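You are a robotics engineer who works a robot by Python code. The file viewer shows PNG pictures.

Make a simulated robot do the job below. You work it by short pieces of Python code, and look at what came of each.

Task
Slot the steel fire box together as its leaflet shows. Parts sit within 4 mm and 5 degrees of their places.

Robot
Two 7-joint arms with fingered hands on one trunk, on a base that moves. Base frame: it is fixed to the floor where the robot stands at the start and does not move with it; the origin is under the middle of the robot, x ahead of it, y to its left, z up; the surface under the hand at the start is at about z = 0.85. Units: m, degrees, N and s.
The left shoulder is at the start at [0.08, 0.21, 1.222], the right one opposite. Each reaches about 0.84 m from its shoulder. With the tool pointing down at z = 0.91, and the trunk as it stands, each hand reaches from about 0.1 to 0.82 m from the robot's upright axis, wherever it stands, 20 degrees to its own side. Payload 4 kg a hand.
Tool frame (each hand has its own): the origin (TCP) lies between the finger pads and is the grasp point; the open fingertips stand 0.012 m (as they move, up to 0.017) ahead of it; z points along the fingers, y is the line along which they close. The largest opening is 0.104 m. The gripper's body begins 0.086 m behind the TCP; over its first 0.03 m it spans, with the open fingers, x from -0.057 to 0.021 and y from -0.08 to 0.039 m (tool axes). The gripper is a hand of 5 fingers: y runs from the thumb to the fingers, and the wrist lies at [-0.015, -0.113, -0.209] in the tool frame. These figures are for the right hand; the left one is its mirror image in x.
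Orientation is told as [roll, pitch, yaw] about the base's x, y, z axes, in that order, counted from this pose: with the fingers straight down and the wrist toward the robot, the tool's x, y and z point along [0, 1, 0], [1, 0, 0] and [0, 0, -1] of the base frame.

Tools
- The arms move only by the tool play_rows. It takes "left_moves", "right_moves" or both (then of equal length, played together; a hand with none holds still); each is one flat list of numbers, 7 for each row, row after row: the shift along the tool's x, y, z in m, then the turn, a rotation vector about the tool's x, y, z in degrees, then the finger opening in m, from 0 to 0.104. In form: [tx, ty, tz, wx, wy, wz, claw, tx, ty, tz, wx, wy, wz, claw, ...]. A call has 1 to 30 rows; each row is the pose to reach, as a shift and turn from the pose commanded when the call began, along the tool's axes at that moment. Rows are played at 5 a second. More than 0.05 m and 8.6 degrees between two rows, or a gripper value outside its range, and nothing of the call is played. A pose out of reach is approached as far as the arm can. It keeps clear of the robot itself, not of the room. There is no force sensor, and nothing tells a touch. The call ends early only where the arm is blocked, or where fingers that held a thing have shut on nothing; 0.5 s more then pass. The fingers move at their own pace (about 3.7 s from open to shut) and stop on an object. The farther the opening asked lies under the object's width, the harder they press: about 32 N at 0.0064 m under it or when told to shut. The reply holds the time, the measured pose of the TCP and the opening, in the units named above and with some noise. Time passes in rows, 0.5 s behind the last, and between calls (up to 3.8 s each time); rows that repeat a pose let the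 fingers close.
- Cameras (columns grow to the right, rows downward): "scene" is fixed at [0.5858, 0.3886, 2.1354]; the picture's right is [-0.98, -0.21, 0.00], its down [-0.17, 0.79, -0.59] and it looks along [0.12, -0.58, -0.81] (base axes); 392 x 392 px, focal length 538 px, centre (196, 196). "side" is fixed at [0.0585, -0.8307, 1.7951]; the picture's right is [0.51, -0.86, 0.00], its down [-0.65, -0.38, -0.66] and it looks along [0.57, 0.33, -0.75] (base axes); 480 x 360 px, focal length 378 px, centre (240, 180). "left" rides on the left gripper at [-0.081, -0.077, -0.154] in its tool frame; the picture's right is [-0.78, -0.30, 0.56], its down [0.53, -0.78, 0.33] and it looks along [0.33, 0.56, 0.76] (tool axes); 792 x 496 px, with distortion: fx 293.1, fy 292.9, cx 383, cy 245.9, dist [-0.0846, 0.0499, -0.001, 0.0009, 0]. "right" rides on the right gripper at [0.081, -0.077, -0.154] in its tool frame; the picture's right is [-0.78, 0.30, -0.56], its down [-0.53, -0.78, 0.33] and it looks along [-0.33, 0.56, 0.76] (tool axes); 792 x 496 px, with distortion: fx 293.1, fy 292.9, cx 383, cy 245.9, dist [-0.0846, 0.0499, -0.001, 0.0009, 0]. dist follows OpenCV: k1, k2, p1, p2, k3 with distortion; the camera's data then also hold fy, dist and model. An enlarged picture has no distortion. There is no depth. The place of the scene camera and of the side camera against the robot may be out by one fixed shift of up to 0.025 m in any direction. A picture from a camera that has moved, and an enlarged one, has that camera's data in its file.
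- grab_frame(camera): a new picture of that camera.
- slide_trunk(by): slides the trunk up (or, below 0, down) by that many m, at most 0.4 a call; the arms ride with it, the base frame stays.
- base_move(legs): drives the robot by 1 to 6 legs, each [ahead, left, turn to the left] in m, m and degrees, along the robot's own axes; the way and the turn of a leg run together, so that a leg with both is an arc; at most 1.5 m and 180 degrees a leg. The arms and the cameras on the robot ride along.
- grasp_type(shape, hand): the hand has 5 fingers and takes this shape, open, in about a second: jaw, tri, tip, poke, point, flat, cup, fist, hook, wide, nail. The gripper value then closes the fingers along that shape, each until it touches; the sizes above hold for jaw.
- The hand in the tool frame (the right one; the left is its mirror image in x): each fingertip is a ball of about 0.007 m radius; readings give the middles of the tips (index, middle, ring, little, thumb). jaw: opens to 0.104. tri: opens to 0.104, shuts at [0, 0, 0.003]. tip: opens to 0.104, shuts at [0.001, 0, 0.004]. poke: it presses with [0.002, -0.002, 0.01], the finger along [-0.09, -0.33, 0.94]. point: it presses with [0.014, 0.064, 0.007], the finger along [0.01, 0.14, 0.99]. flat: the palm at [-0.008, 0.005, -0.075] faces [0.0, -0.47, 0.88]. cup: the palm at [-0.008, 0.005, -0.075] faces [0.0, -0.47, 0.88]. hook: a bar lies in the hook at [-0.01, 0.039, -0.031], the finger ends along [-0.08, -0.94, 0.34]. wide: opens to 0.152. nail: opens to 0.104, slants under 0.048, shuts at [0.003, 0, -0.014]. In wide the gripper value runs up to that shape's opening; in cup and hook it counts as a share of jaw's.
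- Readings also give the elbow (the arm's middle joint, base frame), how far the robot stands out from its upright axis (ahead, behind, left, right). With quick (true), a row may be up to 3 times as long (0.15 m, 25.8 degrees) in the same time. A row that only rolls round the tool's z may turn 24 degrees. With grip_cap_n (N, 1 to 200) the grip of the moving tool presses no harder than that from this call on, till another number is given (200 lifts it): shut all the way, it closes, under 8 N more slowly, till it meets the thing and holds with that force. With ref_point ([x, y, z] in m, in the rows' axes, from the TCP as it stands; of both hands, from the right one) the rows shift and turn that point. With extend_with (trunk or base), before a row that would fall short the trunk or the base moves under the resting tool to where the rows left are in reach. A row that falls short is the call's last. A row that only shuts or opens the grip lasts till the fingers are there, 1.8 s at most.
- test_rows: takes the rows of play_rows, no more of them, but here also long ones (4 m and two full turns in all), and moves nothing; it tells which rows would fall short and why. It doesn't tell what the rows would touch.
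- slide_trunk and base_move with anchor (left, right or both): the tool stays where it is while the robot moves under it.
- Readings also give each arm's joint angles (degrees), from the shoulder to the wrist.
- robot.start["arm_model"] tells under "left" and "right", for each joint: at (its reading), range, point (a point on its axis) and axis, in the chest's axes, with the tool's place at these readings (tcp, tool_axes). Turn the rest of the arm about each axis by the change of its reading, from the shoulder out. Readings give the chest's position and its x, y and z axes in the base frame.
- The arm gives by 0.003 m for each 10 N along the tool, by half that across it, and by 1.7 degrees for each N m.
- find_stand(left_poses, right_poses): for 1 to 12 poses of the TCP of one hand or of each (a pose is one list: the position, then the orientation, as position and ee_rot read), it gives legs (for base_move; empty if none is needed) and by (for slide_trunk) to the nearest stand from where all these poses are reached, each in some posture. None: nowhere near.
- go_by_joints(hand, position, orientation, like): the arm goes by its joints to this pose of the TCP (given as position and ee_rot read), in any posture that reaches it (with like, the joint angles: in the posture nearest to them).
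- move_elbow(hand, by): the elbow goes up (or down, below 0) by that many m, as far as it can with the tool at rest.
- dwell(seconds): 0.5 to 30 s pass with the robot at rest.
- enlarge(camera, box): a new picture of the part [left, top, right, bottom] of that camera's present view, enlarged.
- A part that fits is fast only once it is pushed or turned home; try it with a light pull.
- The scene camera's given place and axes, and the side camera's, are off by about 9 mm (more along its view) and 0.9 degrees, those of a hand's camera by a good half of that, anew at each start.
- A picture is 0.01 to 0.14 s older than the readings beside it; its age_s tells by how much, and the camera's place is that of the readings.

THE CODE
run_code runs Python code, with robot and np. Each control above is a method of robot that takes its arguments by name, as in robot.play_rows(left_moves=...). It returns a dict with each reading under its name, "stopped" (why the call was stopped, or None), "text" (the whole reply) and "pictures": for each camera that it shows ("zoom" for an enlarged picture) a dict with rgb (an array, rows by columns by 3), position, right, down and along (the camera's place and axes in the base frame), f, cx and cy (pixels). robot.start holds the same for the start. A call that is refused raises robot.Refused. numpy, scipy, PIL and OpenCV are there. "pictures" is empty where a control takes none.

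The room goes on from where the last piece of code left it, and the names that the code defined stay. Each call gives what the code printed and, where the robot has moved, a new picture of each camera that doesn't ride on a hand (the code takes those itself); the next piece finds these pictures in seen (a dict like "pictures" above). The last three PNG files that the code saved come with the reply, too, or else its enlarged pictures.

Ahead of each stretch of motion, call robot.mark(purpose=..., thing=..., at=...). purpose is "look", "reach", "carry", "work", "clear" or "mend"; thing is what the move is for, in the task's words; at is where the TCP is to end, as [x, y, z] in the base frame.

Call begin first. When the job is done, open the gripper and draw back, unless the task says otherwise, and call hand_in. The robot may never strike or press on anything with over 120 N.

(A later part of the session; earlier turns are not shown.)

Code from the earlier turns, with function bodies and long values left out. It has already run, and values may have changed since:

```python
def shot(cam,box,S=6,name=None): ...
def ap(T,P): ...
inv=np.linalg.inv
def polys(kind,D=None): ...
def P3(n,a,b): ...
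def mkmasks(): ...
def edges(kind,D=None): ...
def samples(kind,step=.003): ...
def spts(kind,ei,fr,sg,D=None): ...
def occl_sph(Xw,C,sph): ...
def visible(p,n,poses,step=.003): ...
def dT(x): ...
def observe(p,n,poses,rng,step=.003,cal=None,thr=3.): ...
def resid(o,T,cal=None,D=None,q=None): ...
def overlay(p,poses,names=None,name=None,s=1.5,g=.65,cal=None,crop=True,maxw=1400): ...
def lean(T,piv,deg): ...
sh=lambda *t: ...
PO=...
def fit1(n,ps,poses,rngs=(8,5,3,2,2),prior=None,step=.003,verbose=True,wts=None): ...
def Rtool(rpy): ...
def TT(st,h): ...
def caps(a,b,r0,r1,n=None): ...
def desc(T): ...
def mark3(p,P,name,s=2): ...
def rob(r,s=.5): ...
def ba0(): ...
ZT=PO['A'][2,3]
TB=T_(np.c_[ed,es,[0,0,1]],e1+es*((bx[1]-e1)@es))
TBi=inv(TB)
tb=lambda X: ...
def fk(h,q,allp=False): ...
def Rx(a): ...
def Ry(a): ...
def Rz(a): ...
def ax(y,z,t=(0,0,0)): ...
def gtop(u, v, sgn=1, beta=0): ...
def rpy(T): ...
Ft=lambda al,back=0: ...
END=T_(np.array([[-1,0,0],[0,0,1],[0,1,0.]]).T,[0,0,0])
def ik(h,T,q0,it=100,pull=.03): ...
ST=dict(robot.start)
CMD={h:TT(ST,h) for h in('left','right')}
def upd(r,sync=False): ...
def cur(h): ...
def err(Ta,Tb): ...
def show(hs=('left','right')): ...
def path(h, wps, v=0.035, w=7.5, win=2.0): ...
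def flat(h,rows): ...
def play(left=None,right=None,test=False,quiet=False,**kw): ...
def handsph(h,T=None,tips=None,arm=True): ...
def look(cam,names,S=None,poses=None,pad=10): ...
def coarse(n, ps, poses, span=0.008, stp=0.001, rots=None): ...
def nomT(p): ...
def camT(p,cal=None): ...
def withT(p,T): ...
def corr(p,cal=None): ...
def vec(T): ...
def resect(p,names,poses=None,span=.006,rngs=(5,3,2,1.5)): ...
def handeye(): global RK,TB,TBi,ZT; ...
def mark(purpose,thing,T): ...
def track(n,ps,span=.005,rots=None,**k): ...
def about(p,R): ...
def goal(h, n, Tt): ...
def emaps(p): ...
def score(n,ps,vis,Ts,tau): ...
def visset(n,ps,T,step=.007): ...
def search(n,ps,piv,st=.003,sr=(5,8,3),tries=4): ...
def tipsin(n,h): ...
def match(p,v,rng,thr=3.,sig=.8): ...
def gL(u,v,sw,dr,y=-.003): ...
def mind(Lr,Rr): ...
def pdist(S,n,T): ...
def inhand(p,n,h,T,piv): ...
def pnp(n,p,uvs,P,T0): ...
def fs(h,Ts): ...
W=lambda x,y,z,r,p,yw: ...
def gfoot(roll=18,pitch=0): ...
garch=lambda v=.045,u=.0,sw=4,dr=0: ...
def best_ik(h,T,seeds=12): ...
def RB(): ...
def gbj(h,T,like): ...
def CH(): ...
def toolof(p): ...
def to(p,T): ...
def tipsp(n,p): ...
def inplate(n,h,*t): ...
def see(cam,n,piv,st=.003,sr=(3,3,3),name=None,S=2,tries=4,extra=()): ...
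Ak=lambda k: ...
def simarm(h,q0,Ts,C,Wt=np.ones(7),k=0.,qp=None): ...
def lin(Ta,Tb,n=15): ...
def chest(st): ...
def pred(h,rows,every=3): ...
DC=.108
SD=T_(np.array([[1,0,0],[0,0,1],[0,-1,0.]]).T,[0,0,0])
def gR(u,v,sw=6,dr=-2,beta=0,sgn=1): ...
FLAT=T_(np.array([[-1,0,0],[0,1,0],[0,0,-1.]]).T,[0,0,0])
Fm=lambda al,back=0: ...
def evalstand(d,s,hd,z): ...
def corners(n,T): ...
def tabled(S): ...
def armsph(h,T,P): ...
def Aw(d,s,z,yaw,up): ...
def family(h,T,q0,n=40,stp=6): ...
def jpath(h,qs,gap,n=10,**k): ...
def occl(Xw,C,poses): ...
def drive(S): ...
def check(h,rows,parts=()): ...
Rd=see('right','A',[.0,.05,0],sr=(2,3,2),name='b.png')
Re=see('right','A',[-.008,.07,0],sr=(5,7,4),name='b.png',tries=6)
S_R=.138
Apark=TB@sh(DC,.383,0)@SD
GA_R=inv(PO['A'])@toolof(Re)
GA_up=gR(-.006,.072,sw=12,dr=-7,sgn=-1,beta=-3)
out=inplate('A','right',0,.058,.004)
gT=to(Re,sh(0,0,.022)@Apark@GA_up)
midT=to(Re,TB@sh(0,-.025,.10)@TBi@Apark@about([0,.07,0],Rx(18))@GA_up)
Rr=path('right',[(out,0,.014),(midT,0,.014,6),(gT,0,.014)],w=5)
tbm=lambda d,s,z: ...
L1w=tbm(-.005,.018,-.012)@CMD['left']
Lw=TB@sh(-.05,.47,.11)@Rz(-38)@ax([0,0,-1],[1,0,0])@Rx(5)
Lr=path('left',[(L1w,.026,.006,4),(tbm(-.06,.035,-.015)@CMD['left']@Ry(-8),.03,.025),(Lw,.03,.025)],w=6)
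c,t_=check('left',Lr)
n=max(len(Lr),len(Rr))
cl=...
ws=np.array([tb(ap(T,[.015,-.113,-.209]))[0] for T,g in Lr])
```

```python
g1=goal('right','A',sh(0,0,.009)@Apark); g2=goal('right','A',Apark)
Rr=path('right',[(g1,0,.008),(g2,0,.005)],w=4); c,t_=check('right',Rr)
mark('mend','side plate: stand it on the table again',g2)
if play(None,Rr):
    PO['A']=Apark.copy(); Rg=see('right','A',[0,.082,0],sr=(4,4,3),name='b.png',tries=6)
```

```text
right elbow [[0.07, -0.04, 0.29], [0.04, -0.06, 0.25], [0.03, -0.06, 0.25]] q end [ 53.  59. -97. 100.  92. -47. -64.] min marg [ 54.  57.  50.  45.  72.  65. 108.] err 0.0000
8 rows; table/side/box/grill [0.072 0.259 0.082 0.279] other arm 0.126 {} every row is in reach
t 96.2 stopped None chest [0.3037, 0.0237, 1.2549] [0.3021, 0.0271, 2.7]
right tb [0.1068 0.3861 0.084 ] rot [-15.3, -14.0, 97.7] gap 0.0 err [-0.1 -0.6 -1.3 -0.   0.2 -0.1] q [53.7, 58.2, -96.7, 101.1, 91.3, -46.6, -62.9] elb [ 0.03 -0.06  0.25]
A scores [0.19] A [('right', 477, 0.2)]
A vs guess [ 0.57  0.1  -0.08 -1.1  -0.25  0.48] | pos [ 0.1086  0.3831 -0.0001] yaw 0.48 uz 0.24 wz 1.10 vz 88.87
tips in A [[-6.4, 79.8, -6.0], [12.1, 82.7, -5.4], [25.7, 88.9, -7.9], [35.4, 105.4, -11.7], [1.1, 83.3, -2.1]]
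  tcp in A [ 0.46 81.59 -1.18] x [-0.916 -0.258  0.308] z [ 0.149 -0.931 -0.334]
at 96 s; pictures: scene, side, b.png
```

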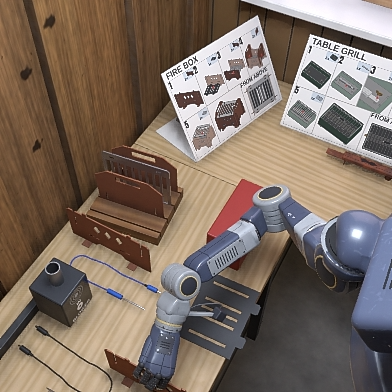

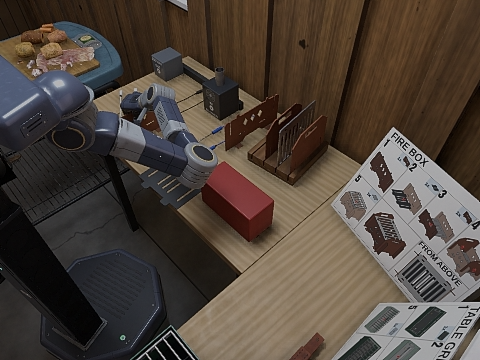

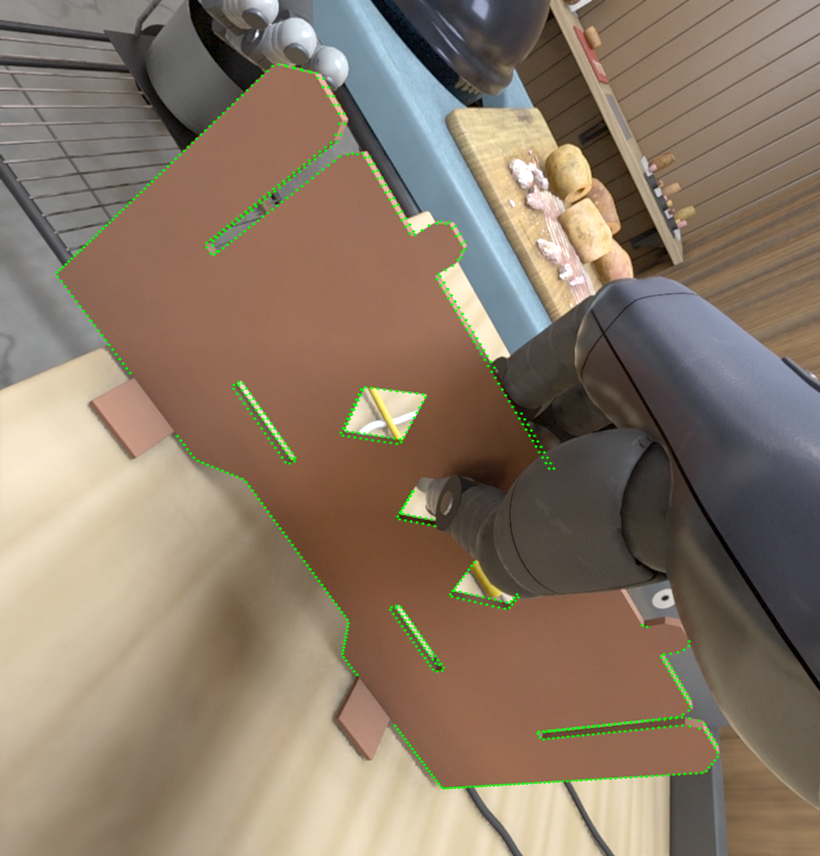

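```python
g=to(Rg,Apark@gR(0,.083,sw=6,dr=-6,sgn=-1,beta=-6))
ls=lin(CMD['right'],g,4)
rows=[(CMD['right'],.012),(CMD['right'],.02)]+[(T,.036) for T in ls]+[(g,.036)]
mark('clear','side plate',g); play(None,rows)
PO['A']=Apark.copy(); Rh=see('right','A',[0,0,0],sr=(1,3,.5),name='b.png',tries=6)
PO['F']=TB@sh(.0694,.1336,.0015)@Rz(92.2)@FLAT
Sh=look('scene',['F']); search('F',[Sh],[0,0,0],st=.002,sr=(.3,.3,1)); overlay(Sh,PO,['F'],'a.png',s=1);
```

```text
t 98.8 stopped None chest [0.3035, 0.0249, 1.2543] [0.3021, 0.0271, 2.7]
right tb [0.1064 0.385  0.0887] rot [-6.8, -5.2, 81.1] gap 0.0355 err [-0.2 -0.5 -1.1 -0.1 -0.  -0.2] q [46.9, 65.6, -96.9, 105.1, 74.3, -48.4, -24.3] elb [ 0.07 -0.04  0.28]
A scores [0.15] A [('right', 405, 0.13)]
A vs guess [ 1.01 -0.73 -0.11  0.07  0.08 -0.06] | pos [ 0.109   0.3823 -0.0001] yaw -0.06 uz -0.08 wz -0.07 vz 89.89
tips in A [[-9.7, 85.7, -25.4], [7.5, 87.9, -27.3], [23.3, 94.0, -29.5], [38.2, 107.2, -30.4], [2.6, 83.4, 24.8]]
  tcp in A [-1.   88.29 -0.37] x [-0.988 -0.116  0.102] z [ 0.106 -0.989 -0.099]
F scores [0.05] F [('scene', 510, 0.09)]
F vs guess [ 1.77 -1.11 -5.98 -0.3  -0.09 -0.08] | pos [ 0.0712  0.1325 -0.0045] yaw -87.88 uz 0.30 wz -89.69 vz -0.07
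at 99 s; pictures: scene, side, b.png, a.png
```

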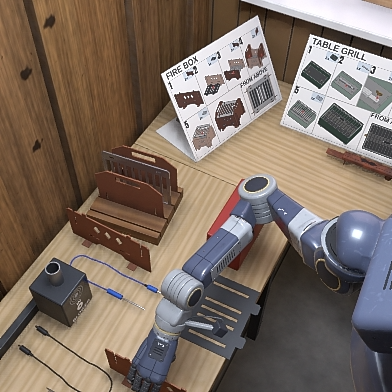

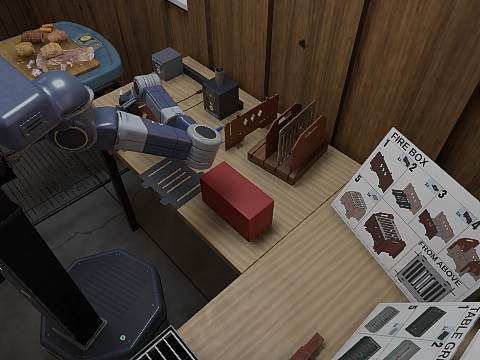

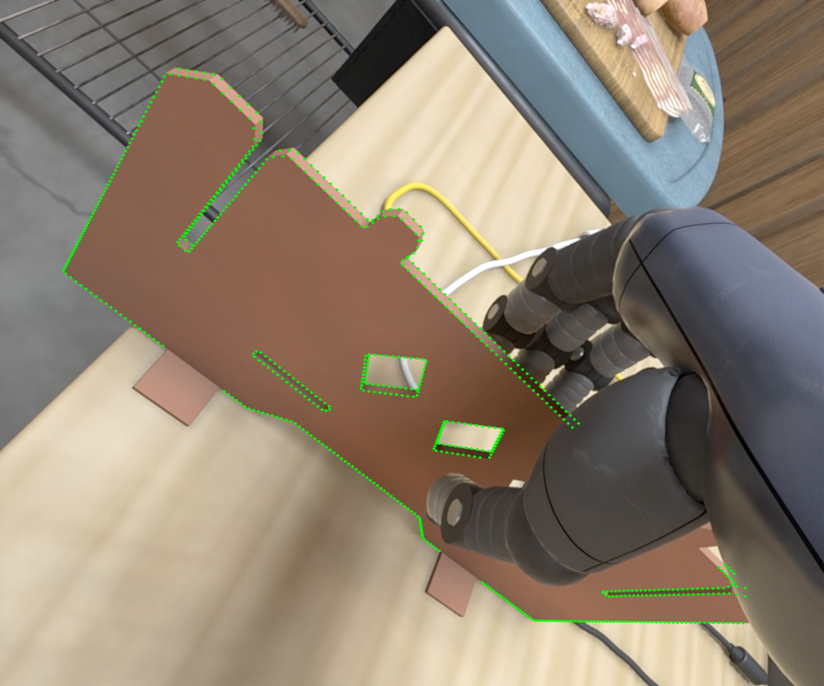

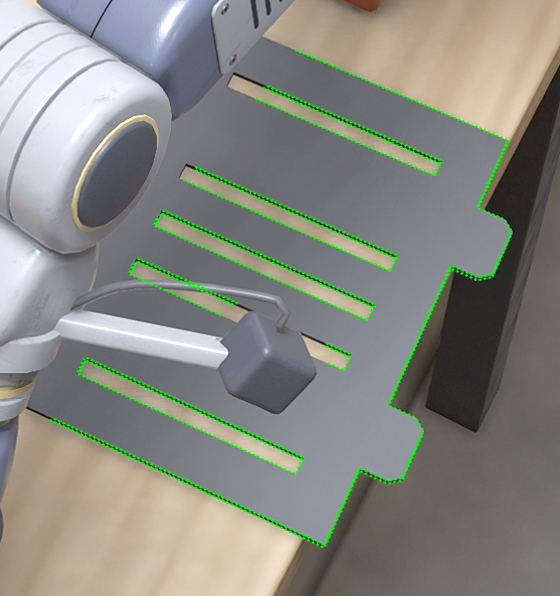

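```python
def flatprior(z): return lambda T:np.r_[((TBi@T)[2,3]-z)/.00002,(TBi@T)[2,:2]/.0002]
fit1('F',[Sh],PO,rngs=(3,2,1.5),prior=flatprior(.0015)); print(desc(TBi@PO['F']))
gpress=lambda h: sh(-.025,-.008,.0015-h)@ax([-1,0,0],[0,0,1])@Ry(4)
print(tb(ap(PO['F']@gpress(.012),[[.006,.05,.003],[-.011,.05,.004],[-.028,.05,0],[0,-.05,.002]])))
up=tbm(0,0,.06)@CMD['right']; over=tbm(0,-.06,.075)@CMD['right']
g=to(Rh,PO['F']@gpress(.02))
Rr=path('right',[(up,.04,.025),(over,.06,.03),(to(Rh,PO['F']@gpress(.06)),.087,.035),(g,.087,.018)]); c,t_=check('right',Rr,['A'])
Ff=lambda d,s,a:TB@sh(d,s,.0015)@Rz(a)@FLAT
Ts=lin(g,Ff(.07,.2,40)@gpress(.009),8)+lin(Ff(.07,.2,40)@gpress(.009),Ff(.026,.258,0)@gpress(.009),8)
o=simarm('right',simarm('right',ST['right_joint angles'],[T for T,g_ in Rr],CH())[-1][0],Ts,CH()); print([(np.round(q).tolist(),np.round(tb(P[3])[0],2).tolist()) for q,P,e in o[3::4]],np.min([tabled(armsph('right',T,oo[1])) for T,oo in zip(Ts,o)],0))
```

```text
F [('scene', 528, 0.09)]
pos [ 0.0708  0.1338 -0.0015] yaw -87.90 uz 0.00 wz -90.00 vz -0.00
[[0.0699 0.2089 0.0064]
 [0.0868 0.2095 0.0042]
 [0.104  0.2101 0.0071]
 [0.0796 0.1091 0.007 ]]
right elbow [[0.06, -0.04, 0.28], [0.05, -0.08, 0.31], [-0.04, -0.14, 0.29], [-0.1, -0.16, 0.28], [-0.1, -0.16, 0.27]] q end [  90.   62. -110.  105.   93.  -62.  -63.] min marg [ 17.  51.  37.  33.  69.  51. 109.] err 0.0000
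15 rows; table/side/box/grill [0.005 0.229 0.062 0.136] other arm 0.128 {'A': np.float64(0.01)} every row is in reach
[([96.0, 58.0, -116.0, 113.0, 71.0, -49.0, -29.0], [-0.13, -0.15, 0.25]), ([105.0, 44.0, -123.0, 119.0, 35.0, -54.0, 8.0], [-0.17, -0.11, 0.19]), ([107.0, 38.0, -137.0, 125.0, 4.0, -63.0, 43.0], [-0.18, -0.09, 0.18]), ([102.0, 29.0, -147.0, 125.0, -17.0, -82.0, 70.0], [-0.16, -0.05, 0.15])] [-0.0052  0.1834  0.0635  0.0991]
at 99 s; pictures: scene, side
```

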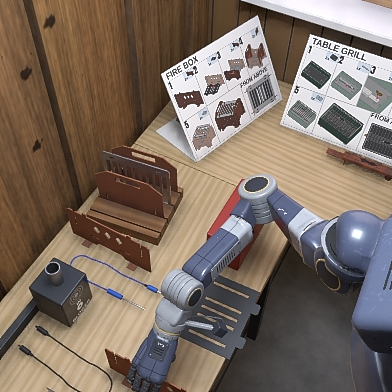

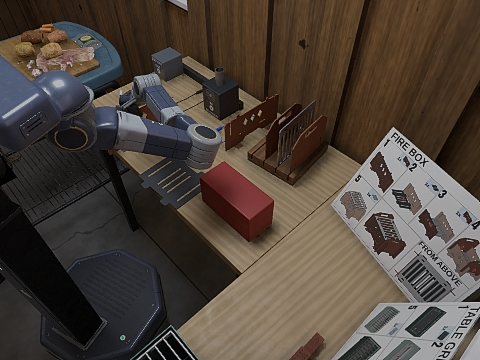

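```python
PO['F']=sh(0,0,.003)@PO['F']; fit1('F',[Sh],PO,rngs=(1.5,1.5),prior=flatprior(.0015)); print(desc(TBi@PO['F']))
g=to(Rh,PO['F']@gpress(.02))
Rr=path('right',[(up,.04,.025),(over,.06,.03),(to(Rh,PO['F']@gpress(.06)),.087,.035),(g,.087,.018)])
Ts=lin(g,Ff(.07,.2,40)@gpress(.012),8)+lin(Ff(.07,.2,40)@gpress(.012),Ff(.026,.258,0)@gpress(.012),8)
for q,m,P in family('right',inv(CH())@g,[90,62,-110,105,93,-62,-63],stp=14):
    o=simarm('right',q,Ts,CH()); print(np.round(q),np.round(tb(ap(CH(),P[3]))[0],2),'->',np.round(o[7][0]),np.round(o[-1][0]),np.round(tb(o[-1][1][3])[0],2),np.round(np.min([tabled(armsph('right',T,oo[1])) for T,oo in zip(Ts,o)],0),3))
```

```text
F [('scene', 352, 0.07)]
pos [0.0706 0.1339 0.0015] yaw -87.91 uz -0.00 wz -90.00 vz -0.00
[  66.   98. -140.  105.  153.  -26.  -96.] [ 0.02 -0.12  0.46] -> [  61.   93. -147.  119.  164.   26.  -66.] [ 102.   29. -147.  125.  163.   83. -111.] [-0.16 -0.05  0.15] [-0.002  0.194  0.066  0.157]
[  69.   95. -137.  105.  143.  -28.  -88.] [ 0.01 -0.13  0.44] -> [  61.   93. -147.  118.  164.   26.  -66.] [ 103.   29. -147.  125.  163.   83. -111.] [-0.16 -0.05  0.15] [-0.002  0.194  0.066  0.157]
[  72.   92. -133.  105.  133.  -31.  -81.] [-0.01 -0.15  0.43] -> [  67.   95. -145.  112.  138.   10.  -43.] [  12.  108. -145.  118.  138.   83.   18.] [0.11 0.12 0.51] [-0.002  0.273  0.055  0.201]
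[  76.   88. -129.  105.  124.  -35.  -74.] [-0.02 -0.16  0.4 ] -> [  67.   96. -145.  111.  123.    7.  -27.] [  96.   79. -145.  113.  123.   11.  -29.] [-0.12 -0.19  0.36] [-0.002  0.26   0.049  0.18 ]
[  80.   83. -124.  105.  115.  -41.  -69.] [-0.04 -0.16  0.37] -> [  61.   93. -147.  118.  164.   26.  -66.] [ 103.   29. -147.  125.  163.   83. -111.] [-0.17 -0.05  0.15] [-0.002  0.194  0.066  0.157]
[  84.   77. -119.  105.  107.  -47.  -66.] [-0.06 -0.17  0.34] -> [  93.   57. -124.  120.   34.  -46.   24.] [ 103.   29. -147.  125.  -17.  -83.   69.] [-0.17 -0.05  0.15] [-0.002  0.183  0.066  0.107]
[  87.   70. -115.  105.  100.  -55.  -63.] [-0.08 -0.17  0.31] -> [  99.   51. -123.  120.   35.  -50.   16.] [ 103.   29. -147.  125.  -17.  -83.   69.] [-0.17 -0.05  0.15] [-0.002  0.183  0.066  0.103]
[  90.   63. -110.  105.   93.  -62.  -62.] [-0.11 -0.16  0.27] -> [ 104.   44. -122.  120.   35.  -55.    8.] [ 103.   29. -147.  125.  -17.  -83.   69.] [-0.17 -0.05  0.15] [-0.002  0.183  0.066  0.099]
[  93.   55. -105.  105.   87.  -71.  -62.] [-0.12 -0.14  0.23] -> [ 107.   41. -122.  120.   35.  -57.    5.] [ 103.   29. -147.  125.  -17.  -83.   69.] [-0.17 -0.05  0.15] [-0.002  0.183  0.066  0.099]
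[  96.   47. -100.  105.   81.  -79.  -63.] [-0.14 -0.11  0.2 ] -> [ 107.   41. -122.  120.   35.  -57.    5.] [ 103.   29. -147.  125.  -17.  -83.   69.] [-0.17 -0.05  0.15] [-0.002  0.183  0.061  0.105]
[ 97.  39. -95. 105.  75. -87. -65.] [-0.15 -0.08  0.17] -> [ 107.   41. -122.  120.   35.  -57.    5.] [ 103.   29. -147.  125.  -17.  -83.   69.] [-0.17 -0.05  0.15] [-0.002  0.183  0.058  0.105]
[ 98.  31. -90. 105.  69. -94. -68.] [-0.16 -0.05  0.14] -> [ 107.   41. -122.  120.   35.  -57.    5.] [ 103.   29. -147.  125.  -17.  -83.   69.] [-0.17 -0.05  0.15] [-0.002  0.183  0.055  0.105]
[  97.   24.  -83.  105.   63. -101.  -71.] [-0.17 -0.01  0.13] -> [ 96. -33. -56. 120.   9. -89. -67.] [ 76. -66. -45. 125. -19. -41. -32.] [-0.33  0.33  0.29] [-0.002  0.229  0.054  0.209]
[  94.   17.  -75.  105.   57. -106.  -74.] [-0.17  0.02  0.11] -> [ 95. -32. -56. 120.   9. -88. -66.] [ 76. -66. -45. 125. -19. -41. -32.] [-0.33  0.33  0.29] [-0.002  0.26   0.056  0.246]
[  88.   13.  -66.  105.   53. -110.  -77.] [-0.16  0.04  0.11] -> [ 90. -29. -55. 120.  11. -88. -62.] [ 75. -66. -45. 125. -19. -41. -32.] [-0.33  0.33  0.29] [-0.002  0.281  0.058  0.27 ]
[  80.   10.  -56.  105.   49. -113.  -79.] [-0.16  0.06  0.1 ] -> [ 82. -24. -51. 120.  14. -86. -56.] [ 75. -66. -45. 125. -19. -41. -32.] [-0.33  0.33  0.29] [-0.002  0.293  0.059  0.283]
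at 99 s; pictures: none, as the robot has not moved
```

```python
up=tbm(0,0,.08)@CMD['right']; qu=simarm('right',ST['right_joint angles'],lin(CMD['right'],up,4),CH())[-1][0]
gB=gR(0,.056,sw=8,dr=-3,beta=6); Bput=TB@sh(DC,S_R,0)@END
for st in[(-.30,.12,20),(-.31,.08,25),(-.30,.08,18),(-.33,.06,28)]:
    Mx=TB@sh(st[0],st[1],-ZT)@Rz(st[2])@inv(RB()); C=Mx@CH()
    way=[Mx@up,PO['F']@gpress(.06),PO['F']@gpress(.012),Ff(.07,.2,40)@gpress(.012),Ff(.026,.258,0)@gpress(.012),Ff(.1,.22,30)@gpress(.15),sh(0,0,.1)@PO['B']@gB,PO['B']@gB,Bput@gB]
    Ts=sum([lin(a,b,6) for a,b in zip(way[:-1],way[1:])],[]); o=simarm('right',qu,Ts,C)
    print(st,tb((Mx@up)[:3,3]),tb((Mx@CMD['left'])[:3,3]),np.round(np.min([tabled(armsph('right',T,oo[1])) for T,oo in zip(Ts,o)],0),3))
    for q,P,e in o[5::6]: print('   ',np.round(q),np.round(tb(P[3])[0],2),round(e,3))
```

```text
(-0.3, 0.12, 20) [[0.1114 0.2365 0.1699]] [[-0.0478  0.3157  0.11  ]] [-0.002  0.114  0.014  0.124]
    [  61.   64. -104.  109.   80.  -53.  -25.] [ 0.04 -0.24  0.28] 0.0
    [  62.   60. -110.  104.   77.  -49.  -29.] [ 0.03 -0.24  0.26] 0.0
    [  59.   32. -106.  111.   13.  -68.   38.] [-0.04 -0.17  0.15] 0.0
    [ 13.  17. -76. 103. -20. -99.  80.] [-0.07 -0.06  0.11] 0.0
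    [ 24.  38. -61. 117.  18. -99.  41.] [ 0.02 -0.08  0.16] 0.0
    [ 24.  77. -44.  25.  82. -85. -86.] [ 0.13 -0.09  0.32] 0.0
    [ 20.  72. -44.  12.  82. -77. -98.] [ 0.13 -0.07  0.3 ] 0.0
    [ 64.  20. -69. 110.  53. -91. -59.] [-0.1  -0.13  0.12] 0.0
(-0.31, 0.08, 25) [[0.0897 0.2319 0.1699]] [[-0.0759  0.297   0.11  ]] [-0.002  0.096  0.008  0.118]
    [  60.   64. -103.  108.   77.  -52.  -19.] [ 0.06 -0.25  0.28] 0.0
    [  60.   59. -109.  103.   74.  -47.  -24.] [ 0.05 -0.25  0.25] 0.0
    [  54.   33. -100.  108.   11.  -69.   43.] [-0.01 -0.18  0.15] 0.0
    [   9.   25.  -74.   99.  -13. -101.   88.] [-0.03 -0.06  0.13] 0.0
    [ 25.  42. -63. 113.  18. -99.  47.] [ 0.05 -0.1   0.17] 0.0
    [ 27.  77. -47.  26.  83. -83. -83.] [ 0.14 -0.11  0.32] 0.0
    [ 23.  72. -46.  14.  84. -75. -95.] [ 0.13 -0.08  0.29] 0.0
    [ 65.  23. -73. 109.  53. -86. -53.] [-0.08 -0.17  0.12] 0.0
(-0.3, 0.08, 18) [[0.1152 0.182  0.1699]] [[-0.0412  0.2668  0.11  ]] [-0.002  0.093  0.014  0.117]
    [  48.   64. -101.  104.   77.  -52.  -19.] [ 0.06 -0.25  0.27] 0.0
    [  49.   59. -106.   99.   74.  -48.  -23.] [ 0.05 -0.25  0.25] 0.0
    [ 39.  36. -96. 104.  13. -69.  47.] [-0.   -0.18  0.16] 0.0
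    [  -1.   31.  -74.   94.   -8. -101.   91.] [-0.01 -0.07  0.14] 0.0
    [ 16.  47. -64. 109.  21. -96.  51.] [ 0.05 -0.11  0.19] 0.0
    [ 15.  81. -48.  16.  86. -82. -87.] [ 0.13 -0.1   0.34] 0.0
    [  10.   76.  -47.    3.   87.  -73. -100.] [ 0.13 -0.07  0.31] 0.003
    [ 53.  30. -74. 106.  56. -81. -48.] [-0.05 -0.2   0.14] 0.0
(-0.33, 0.06, 28) [[0.0612 0.2326 0.1699]] [[-0.1075  0.2889  0.11  ]] [-0.002  0.094  0.016  0.115]
    [  60.   64. -101.  105.   78.  -52.  -20.] [ 0.06 -0.25  0.28] 0.0
    [  60.   60. -106.  100.   75.  -48.  -24.] [ 0.05 -0.25  0.25] 0.0
    [ 51.  36. -97. 105.  14. -68.  46.] [-0.01 -0.18  0.16] 0.0
    [  11.   29.  -74.   96.   -9. -101.   90.] [-0.02 -0.07  0.14] 0.0
    [ 27.  46. -64. 110.  21. -96.  50.] [ 0.05 -0.11  0.19] 0.0
    [ 26.  81. -48.  16.  86. -82. -87.] [ 0.13 -0.09  0.34] 0.0
    [  21.   75.  -46.    4.   87.  -74. -100.] [ 0.12 -0.07  0.31] 0.004
    [ 64.  29. -74. 106.  56. -82. -50.] [-0.06 -0.19  0.14] 0.0
at 99 s; pictures: none, as the robot has not moved
```

```python
Rr=path('right',[(tbm(0,0,.08)@CMD['right'],.05,.025)]); Lr=path('left',[(tbm(-.005,0,.075)@CMD['left'],.03,.025)])
check('right',Rr,['A']); check('left',Lr,['A'])
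S3=TB@sh(-.30,.13,-ZT)@Rz(22); Mx=S3@inv(RB())
o=simarm('left',ST['left_joint angles'],[T for T,g_ in Lr],CH()); Sl=armsph('left',Lr[-1][0],o[-1][1]); cl=[]
for Tk in lin(RB(),S3,10):
    s_=Sl.copy(); s_[:,:3]=ap(Tk@inv(RB()),Sl[:,:3]); cl.append(pdist(s_,'A',PO['A']))
print(np.round(cl,3)); assert min(cl)>.025
mark('clear','side plate',Rr[-1][0]); assert play(Lr,Rr)
mark('mend','floor plate lying on the table',Mx@CMD['right']); drive(S3)
g=PO['F']@gpress(.021)
Rr=path('right',[(PO['F']@gpress(.06),.087,.03,5),(g,.087,.018)]); check('right',Rr,['A'])
Lw=TB@sh(-.10,.45,.13)@Rz(-25)@ax([0,0,-1],[1,0,0])@Rx(3)
Lr=path('left',[(tbm(-.02,.08,0)@CMD['left'],.03,.03),(Lw,.03,.03)]); check('left',Lr,['A']);
```

```text
right elbow [[0.06, -0.04, 0.28], [0.08, -0.04, 0.32], [0.08, -0.04, 0.32]] q end [ 45.  74. -86. 108.  84. -56. -21.] min marg [ 60.  50.  51.  39.  80.  59. 146.] err 0.0000
6 rows; table/side/box/grill [0.08  0.296 0.11  0.316] other arm 0.128 {'A': np.float64(0.01)} every row is in reach
left elbow [[-0.46, 0.4, 0.17], [-0.44, 0.41, 0.15], [-0.44, 0.41, 0.15]] q end [ 16. -30.  14. 141.  65. -94. 113.] min marg [ 91.  30. 133.   6.  99.  21.  59.] err 0.0000
6 rows; table/side/box/grill [0.092 0.618 0.458 0.597] other arm 0.124 {'A': np.float64(0.068)} every row is in reach
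[0.082 0.074 0.066 0.059 0.054 0.052 0.052 0.055 0.06  0.066]
t 100.6 stopped None chest [0.3034, 0.0248, 1.2542] [0.3021, 0.0271, 2.7]
left tb [-0.0577  0.4696  0.1844] rot [179.9, 84.9, -53.3] gap 0.0303 err [-2.7 -0.4 -0.6 -0.1 -0.1  0.2] q [16.1, -31.5, 15.5, 141.2, 66.2, -94.5, 111.3] elb [-0.44  0.4   0.16]
right tb [0.1054 0.3845 0.1705] rot [-6.9, -5.2, 81.2] gap 0.0499 err [-1.2 -1.   0.7 -0.1 -0.1 -0.1] q [44.9, 74.4, -86.1, 109.2, 82.5, -56.4, -19.2] elb [ 0.08 -0.04  0.32]
t 102.6 stopped None chest [0.2702, -0.1254, 1.2557] [0.2666, -0.1261, 6.7]
left tb [-0.0613  0.334   0.1848] rot [180.0, 84.9, -49.7] gap 0.0303 err [0. 0. 0. 0. 0. 0.] q [16.1, -31.5, 15.4, 141.3, 66.2, -94.5, 111.3] elb [-0.44  0.24  0.16]
right tb [0.1079 0.2587 0.1697] rot [-6.8, -5.3, 84.9] gap 0.0502 err [0. 0. 0. 0. 0. 0.] q [45.0, 74.3, -86.2, 109.1, 82.6, -56.3, -19.4] elb [ 0.11 -0.17  0.32]
right elbow [[0.1, -0.17, 0.32], [0.05, -0.22, 0.29], [0.02, -0.24, 0.26], [0.02, -0.24, 0.26]] q end [  67.   60. -110.  107.   77.  -50.  -30.] min marg [ 40.  51.  37.  35.  81.  59. 142.] err 0.0000
10 rows; table/side/box/grill [0.006 0.202 0.062 0.197] other arm 0.133 {'A': np.float64(0.092)} every row is in reach
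left elbow [[-0.43, 0.25, 0.15], [-0.37, 0.28, 0.12], [-0.39, 0.26, 0.13]] q end [  23.  -21.   34.  124.   71. -106.   99.] min marg [ 84.  37. 113.   7.  90.   2.  60.] err 0.0000
8 rows; table/side/box/grill [0.134 0.469 0.345 0.447] other arm 0.137 {'A': np.float64(0.063)} every row is in reach
at 103 s; pictures: scene, side
```

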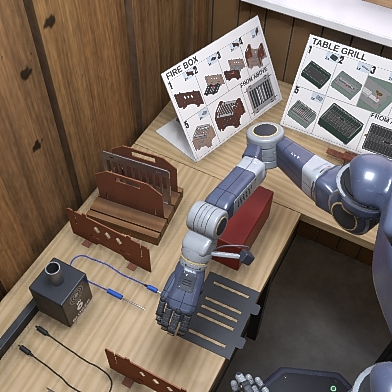

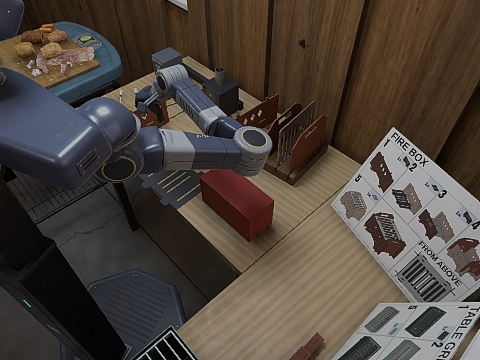

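```python
Lw=TB@sh(-.10,.45,.11)@Rz(-20)@ax([0,0,-1],[1,0,0])@Rx(3)
Lr=path('left',[(Lw,.03,.025)]); c,t_=check('left',Lr,['A'])
mark('mend','floor plate lying on the table',g)
assert play(Lr,Rr); print(ST['right_fingertips'])
Ri=look('right',['F','A'],S=2); search('F',[Ri],[0,0,0],sr=(.5,.5,.5)); tipsp('F',Ri); Fi=PO['F'].copy()
Si=look('scene',['A','F']); fit1('A',[Si],PO,rngs=(4,3,2,1.5),prior=lambda T:np.r_[(TBi@T)[2,3]/.0002,(TBi@T)[2,[0,2]]/.001]); print(desc(TBi@PO['A']))
overlay(Ri,PO,['F','A'],'a.png',s=1,crop=False);
```

```text
left elbow [[-0.44, 0.24, 0.16], [-0.42, 0.23, 0.15], [-0.41, 0.23, 0.15]] q end [ 23. -28.  31. 124.  71. -95.  97.] min marg [ 84.  35. 116.   7.  93.  20.  61.] err 0.0000
8 rows; table/side/box/grill [0.12  0.454 0.343 0.431] other arm 0.136 {'A': np.float64(0.047)} every row is in reach
t 105.2 stopped None chest [0.27, -0.1252, 1.2556] [0.2667, -0.126, 6.7]
left tb [-0.1014  0.45    0.1101] rot [-179.5, 87.0, -35.1] gap 0.0303 err [-1.4  0.   0.1  0.  -0.  -0.2] q [18.7, -30.1, 34.2, 124.2, 72.8, -93.3, 97.6] elb [-0.42  0.24  0.15]
right tb [0.0769 0.1602 0.021 ] rot [4.1, -0.1, 76.4] gap 0.0868 err [-0.8  1.  -0.   0.1  0.1 -0.3] q [67.7, 60.3, -110.5, 107.9, 76.4, -49.9, -29.5] elb [ 0.02 -0.24  0.26]
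[[0.0062, 0.0507, 0.0042], [-0.0115, 0.0501, 0.0043], [-0.0274, 0.0515, 0.0009], [-0.0437, 0.051, -0.0152], [-0.0003, -0.0511, 0.0029]]
F scores [0.12] F [('right', 506, 0.11)]
F vs guess [ 0.48 -0.71 -2.88  0.06 -0.02 -0.05] | pos [ 0.071   0.1332 -0.0014] yaw -87.96 uz -0.06 wz -89.94 vz -0.02
tips in F [[-75.0, -1.6, -17.2], [-74.3, -19.3, -15.8], [-75.7, -35.4, -18.1], [-75.2, -52.8, -32.9], [26.9, -8.1, -18.1]]
  tcp in F [-24.25  -8.06 -20.95] x [-0.001  0.997 -0.072] z [0.001 0.072 0.997]
A [('scene', 368, 0.12)]
pos [ 0.1076  0.3835 -0.    ] yaw -0.05 uz -0.00 wz 0.02 vz 89.98
at 105 s; pictures: scene, side, a.png
```

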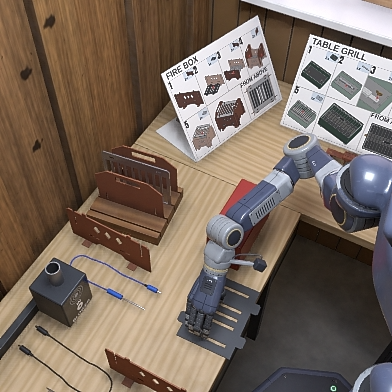

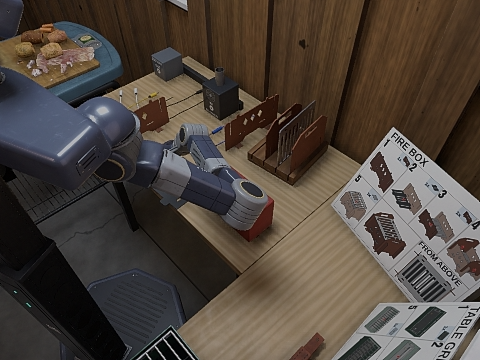

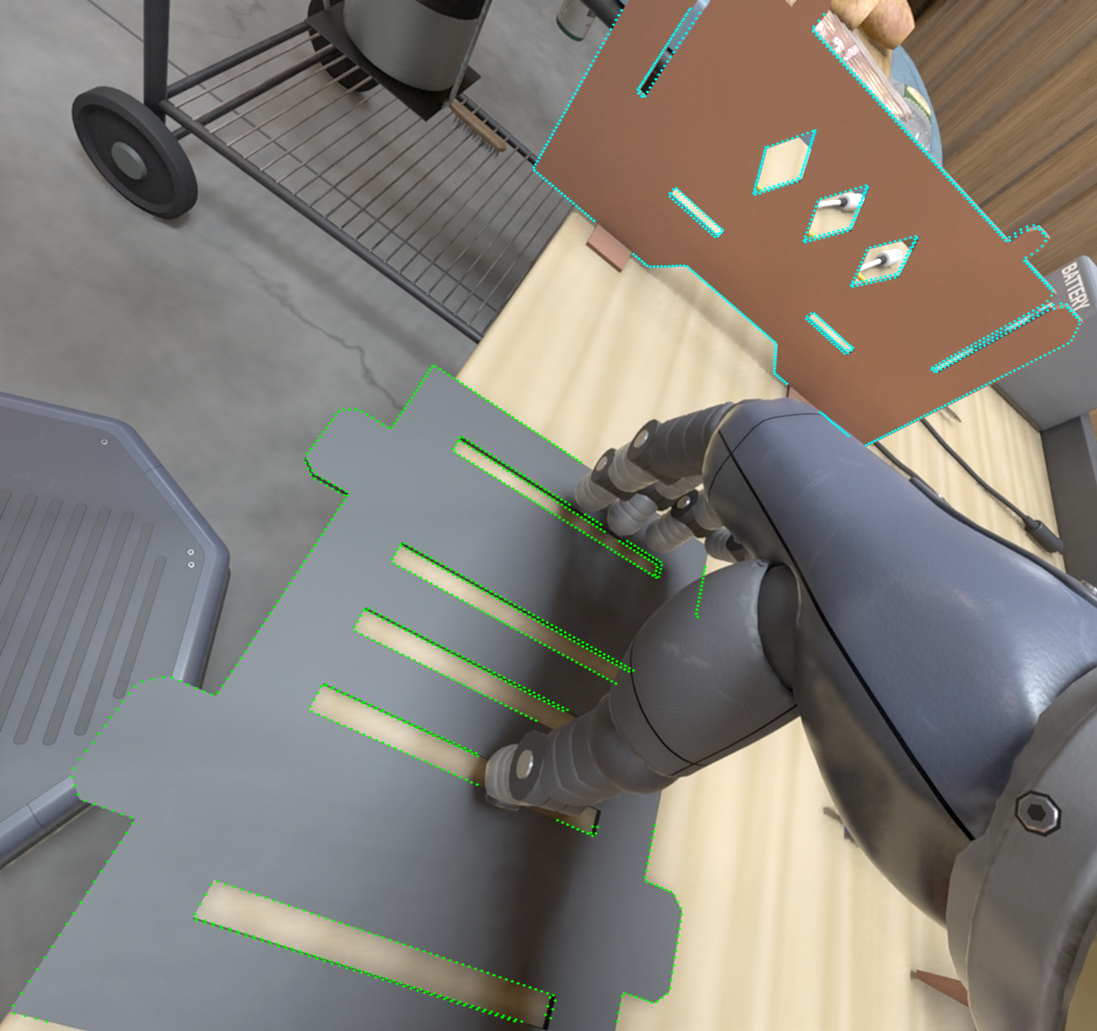

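```python
resect(Ri,['A'],span=.003); search('F',[Ri],[0,0,0],sr=(.5,.5,.5)); tipsp('F',Ri)
z=shot('right',[290,360,420,470],S=6); z['fix']=Ri['fix']; z['sph']=Ri['sph']; overlay(z,PO,['F'],'a.png',s=1,crop=False);
```

```text
resect right 393 med 0.14 [ 0.01  1.17  0.87 -0.19  0.14  0.03]
F scores [0.13] F [('right', 501, 0.11)]
F vs guess [-0.6   0.45  0.56 -0.22  0.08  0.03] | pos [ 0.0704  0.1336 -0.0008] yaw -87.93 uz 0.15 wz -89.83 vz 0.07
tips in F [[-75.0, -1.6, -17.2], [-74.3, -19.3, -15.8], [-75.7, -35.4, -18.0], [-75.2, -52.8, -32.9], [26.9, -8.1, -18.1]]
  tcp in F [-24.25  -8.07 -20.94] x [-0.001  0.997 -0.072] z [0.001 0.072 0.997]
at 105 s; pictures: a.png
```

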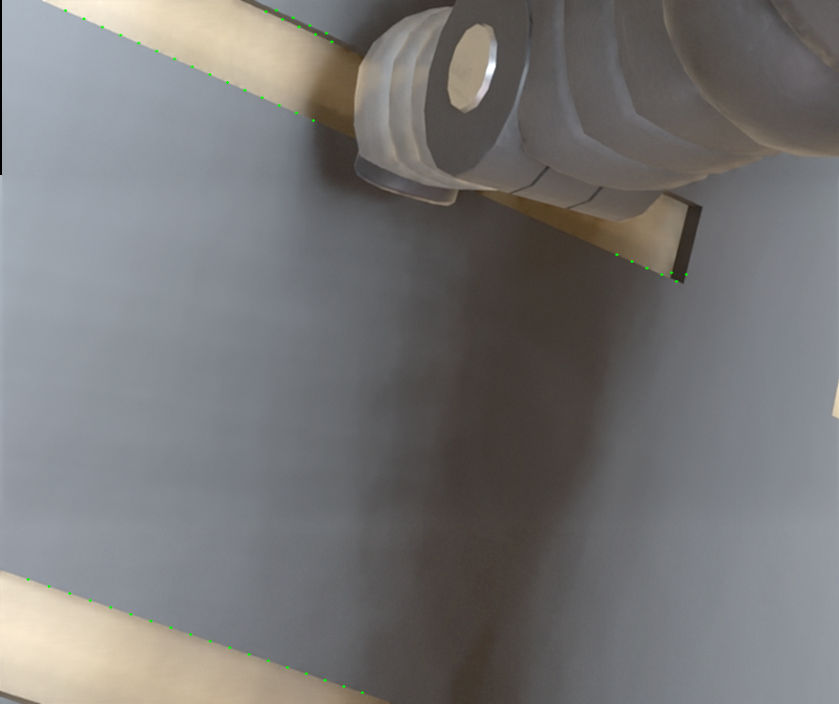

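```python
Ff=lambda d,s,a:TB@sh(d,s,-.0006)@Rz(a)@FLAT
PO['F']=Ff(.0705,.1337,92.07)
g=inplate('F','right',-.001,0,.013)
rows=path('right',[(g,.087,.006)])+[(g,.08)]*2
mark('mend','floor plate lying on the table: turn it',g); assert play(None,rows,grip_cap_n=10); print(ST['right_fingertips'])
Rr=path('right',[(goal('right','F',Ff(.078,.165,78)),None,.012),(goal('right','F',Ff(.078,.20,45)),None,.012)],w=5); c,t_=check('right',Rr,['A'])
if c[1:].min()>.005 and 'every' in t_:
    mark('mend','floor plate lying on the table: turn it',Rr[-1][0]); play(None,Rr); PO['F']=Ff(.078,.20,45); print(ST['right_fingertips'])
    Rj=see('right','F',[0,0,0],st=.004,sr=(.5,.5,7),name='a.png')
```

```text
t 107.5 stopped None chest [0.2705, -0.1254, 1.2538] [0.2667, -0.126, 6.7]
right tb [0.0775 0.1599 0.0099] rot [3.9, -0.3, 76.6] gap 0.0784 err [-0.1 -0.2  1.9  0.3 -0.1 -0.1] q [67.7, 59.1, -111.6, 106.4, 75.7, -48.8, -30.7] elb [ 0.02 -0.24  0.25]
[[0.0061, 0.0431, 0.0053], [-0.0107, 0.0452, 0.0031], [-0.0268, 0.0422, 0.0002], [-0.043, 0.0447, -0.0126], [-0.0001, -0.044, 0.0047]]
right elbow [[0.02, -0.24, 0.25], [0.01, -0.22, 0.22], [-0.02, -0.19, 0.18], [-0.04, -0.17, 0.16]] q end [  66.   34. -108.  111.   18.  -64.   31.] min marg [ 40.  65.  36.  36.  89.  51. 141.] err 0.0000
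12 rows; table/side/box/grill [-0.007  0.12   0.048  0.148] other arm 0.228 {'A': np.float64(0.121)} every row is in reach
t 110.4 stopped None chest [0.271, -0.1244, 1.2544] [0.2667, -0.1259, 6.7]
right tb [0.1013 0.2137 0.0112] rot [4.0, 0.0, 29.9] gap 0.0735 err [-0.9  0.9  3.2 -0.   0.   0.3] q [66.0, 34.4, -108.0, 112.2, 18.1, -64.3, 31.2] elb [-0.04 -0.17  0.16]
[[0.0055, 0.0377, 0.0045], [-0.0097, 0.0459, 0.0034], [-0.0272, 0.0468, 0.0003], [-0.0416, 0.0392, -0.0121], [-0.0004, -0.0444, 0.0033]]
F scores [0.72 0.92 0.92 0.92] F [('right', 184, 0.19)]
F vs guess [ 9.84  2.19 -2.55 -0.81  0.68 33.65] | pos [ 0.0878  0.2022 -0.0031] yaw -101.35 uz 1.02 wz -88.96 vz 0.21
tips in F [[-47.2, -26.7, -9.3], [-45.7, -43.9, -9.3], [-36.8, -59.2, -11.1], [-21.9, -67.8, -22.3], [24.8, 13.2, -8.9]]
  tcp in F [-12.42 -10.91 -12.82] x [-0.545  0.835 -0.075] z [-0.053  0.055  0.997]
at 110 s; pictures: scene, side, a.png
```

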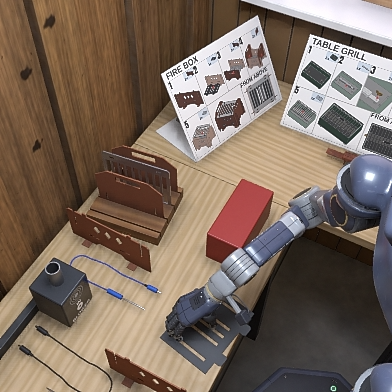

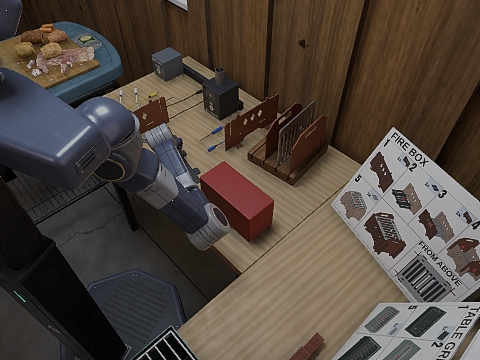

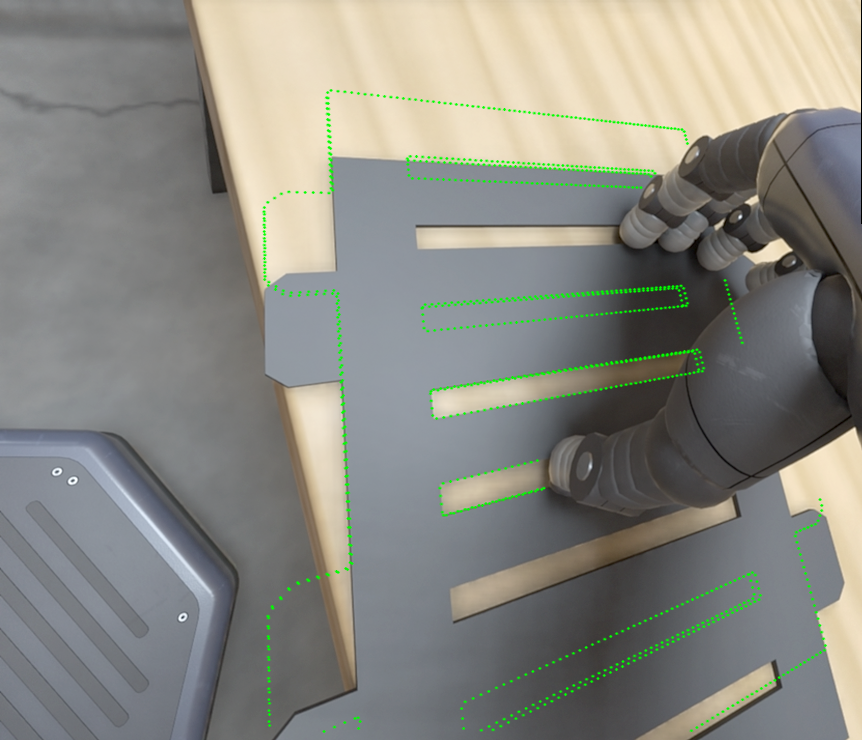

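```python
PO['F']=PO['F']@sh(.025,0,0); search('F',[Rj],[0,0,0],sr=(.5,.5,1)); tipsp('F',Rj)
def pose2(T): X=TBi@T; return np.array([X[0,3],X[1,3],np.degrees(np.arctan2(-X[1,0],-X[0,0]))])
def drag(p0,pin,goalp,c=.067,n=60):
    x=np.array(p0,float); tr=[]
    pw=lambda x:tb(ap(Ff(*x),[pin[0],pin[1],0]))[0][:2]
    for gp in goalp:
        a=pw(x)
        for k in range(n):
            tgt=a+(np.array(gp)-a)*(k+1)/n; v=tgt-pw(x); r=pw(x)-x[:2]; x[2]+=np.degrees((r[0]*v[1]-r[1]*v[0])/(c*c+r@r)); x[:2]+=tgt-pw(x)
        tr.append(np.round(x,3).tolist())
    return tr
p0=pose2(PO['F']); pin=(.06,.02); print(p0,tb(ap(PO['F'],[*pin,0])))
for c_ in(.05,.067): print(c_,drag(p0,pin,[(.018,.16),(.003,.21),(0,.26),(-.003,.29)],c_))
```

```text
F scores [0.1] F [('right', 379, 0.11)]
F vs guess [-0.13  0.01  1.01  0.94 -0.42 -0.01] | pos [ 0.0828  0.1777 -0.0017] yaw -101.36 uz 0.01 wz -89.98 vz -0.02
tips in F [[-72.4, -26.8, -6.9], [-70.9, -44.1, -6.9], [-62.0, -59.4, -8.8], [-47.3, -68.0, -20.2], [-0.4, 13.1, -7.9]]
  tcp in F [-37.66 -11.08 -11.12] x [-0.546  0.835 -0.069] z [-0.036  0.059  0.998]
[ 0.0828  0.1777 78.639 ] [[ 0.0514  0.1228 -0.0017]]
0.05 [[0.071, 0.194, 51.155], [0.066, 0.214, 22.376], [0.058, 0.235, -4.581], [0.048, 0.252, -18.212]]
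0.067 [[0.067, 0.2, 57.642], [0.063, 0.229, 35.976], [0.063, 0.256, 14.761], [0.058, 0.273, 2.385]]
at 110 s; pictures: none, as the robot has not moved
```

```python
THB=np.array([0,-.044,.003])
def thumbat(d,s,z,yaw,tilt=14): return TB@sh(d,s,z)@Rz(yaw)@Ry(-tilt)@ax([1,0,0],[0,0,-1])@sh(*-THB)
z0=(TBi@PO['F'])[2,3]+.0015+.0075
T0=thumbat(.051,.123,z0+.012,45); print(tb(ap(T0,[[0,-.044,.003],[0,.044,.003],[-.015,-.113,-.209]])))
off=sh(0,0,0)
wp=[(tbm(0,-.003,.016)@CMD['right'],.074,.012),(T0,.074,.02),(thumbat(.051,.123,z0-.006,45),.074,.007)]
rows=path('right',wp,win=1.5); check('right',rows,['A'])
mark('mend','floor plate lying on the table: turn it',wp[-1][0]); assert play(None,rows); print(ST['right_fingertips'])
Rr=path('right',[(thumbat(.018,.16,z0-.006,41),None,.012),(thumbat(.003,.205,z0-.006,36),None,.012)]); c,t_=check('right',Rr,['A'])
if c[1:].min()>.005 and 'every' in t_:
    mark('mend','floor plate lying on the table: turn it',Rr[-1][0]); play(None,Rr); print(ST['right_fingertips'])
    PO['F']=Ff(.063,.225,38); Rk=see('right','F',[.06,.02,0],st=.006,sr=(.5,.5,10),name='a.png',tries=6); print(pose2(PO['F']))
```

```text
[[ 0.051   0.123   0.0193]
 [ 0.1114  0.1834  0.0406]
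 [-0.022   0.0288  0.2083]]
right elbow [[-0.04, -0.17, 0.16], [-0.09, -0.25, 0.2], [-0.11, -0.26, 0.2], [-0.11, -0.26, 0.2]] q end [ 100.   45. -142.  122.   -5.  -41.   41.] min marg [  7.  78.   5.  22. 145.  50. 131.] err 0.0000
9 rows; table/side/box/grill [-0.01   0.119  0.052  0.063] other arm 0.231 {'A': np.float64(0.124)} every row is in reach
t 112.7 stopped None chest [0.2685, -0.124, 1.2535] [0.2667, -0.126, 6.7]
right tb [0.0771 0.1535 0.0223] rot [0.1, -13.4, 29.8] gap 0.0729 err [-3.6  0.8  7.4 -0.4  0.5  0.2] q [90.8, 50.1, -139.9, 124.0, -7.5, -43.9, 51.7] elb [-0.08 -0.27  0.22]
[[0.0062, 0.0439, 0.0037], [-0.0108, 0.0449, 0.004], [-0.027, 0.043, -0.0001], [-0.0422, 0.0461, -0.0141], [-0.0022, -0.0441, 0.0036]]
right elbow [[-0.08, -0.26, 0.22], [-0.1, -0.23, 0.18], [-0.1, -0.18, 0.14], [-0.1, -0.17, 0.14]] q end [  87.   25. -147.  118.  -27.  -65.   57.] min marg [ 15.  75.   0.  24. 137.  50. 115.] err 0.0000
10 rows; table/side/box/grill [-0.01   0.103  0.057  0.079] other arm 0.172 {'A': np.float64(0.112)} every row is in reach
t 115.2 stopped None chest [0.2703, -0.1244, 1.2551] [0.2666, -0.1259, 6.7]
right tb [0.0341 0.231  0.0164] rot [0.0, -13.9, 20.6] gap 0.0743 err [-2.8  1.3  1.5 -0.1  0.1  0. ] q [70.8, 30.9, -139.6, 118.8, -26.4, -70.2, 67.2] elb [-0.05 -0.17  0.15]
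[[0.0062, 0.0439, 0.0037], [-0.0108, 0.0449, 0.004], [-0.027, 0.043, -0.0001], [-0.0422, 0.0461, -0.0141], [0.0004, -0.0462, 0.003]]
F scores [0.81 0.83 0.84 0.85 0.86 0.88] F [('right', 110, 0.33)]
F vs guess [ 14.21 -32.06  13.49  -0.01  -1.35 -39.02] | pos [0.0772 0.1929 0.0129] yaw 178.98 uz -1.25 wz -88.68 vz -0.43
tips in F [[12.3, 68.5, -9.2], [1.2, 55.5, -8.8], [-6.4, 40.9, -12.0], [-15.6, 28.4, -26.1], [79.1, 11.1, 10.8]]
  tcp in F [43.35 37.32 -2.64] x [ 0.603  0.797 -0.02 ] z [-0.171  0.154  0.973]
[ 0.0772  0.1929 -1.0191]
at 115 s; pictures: scene, side, a.png
```

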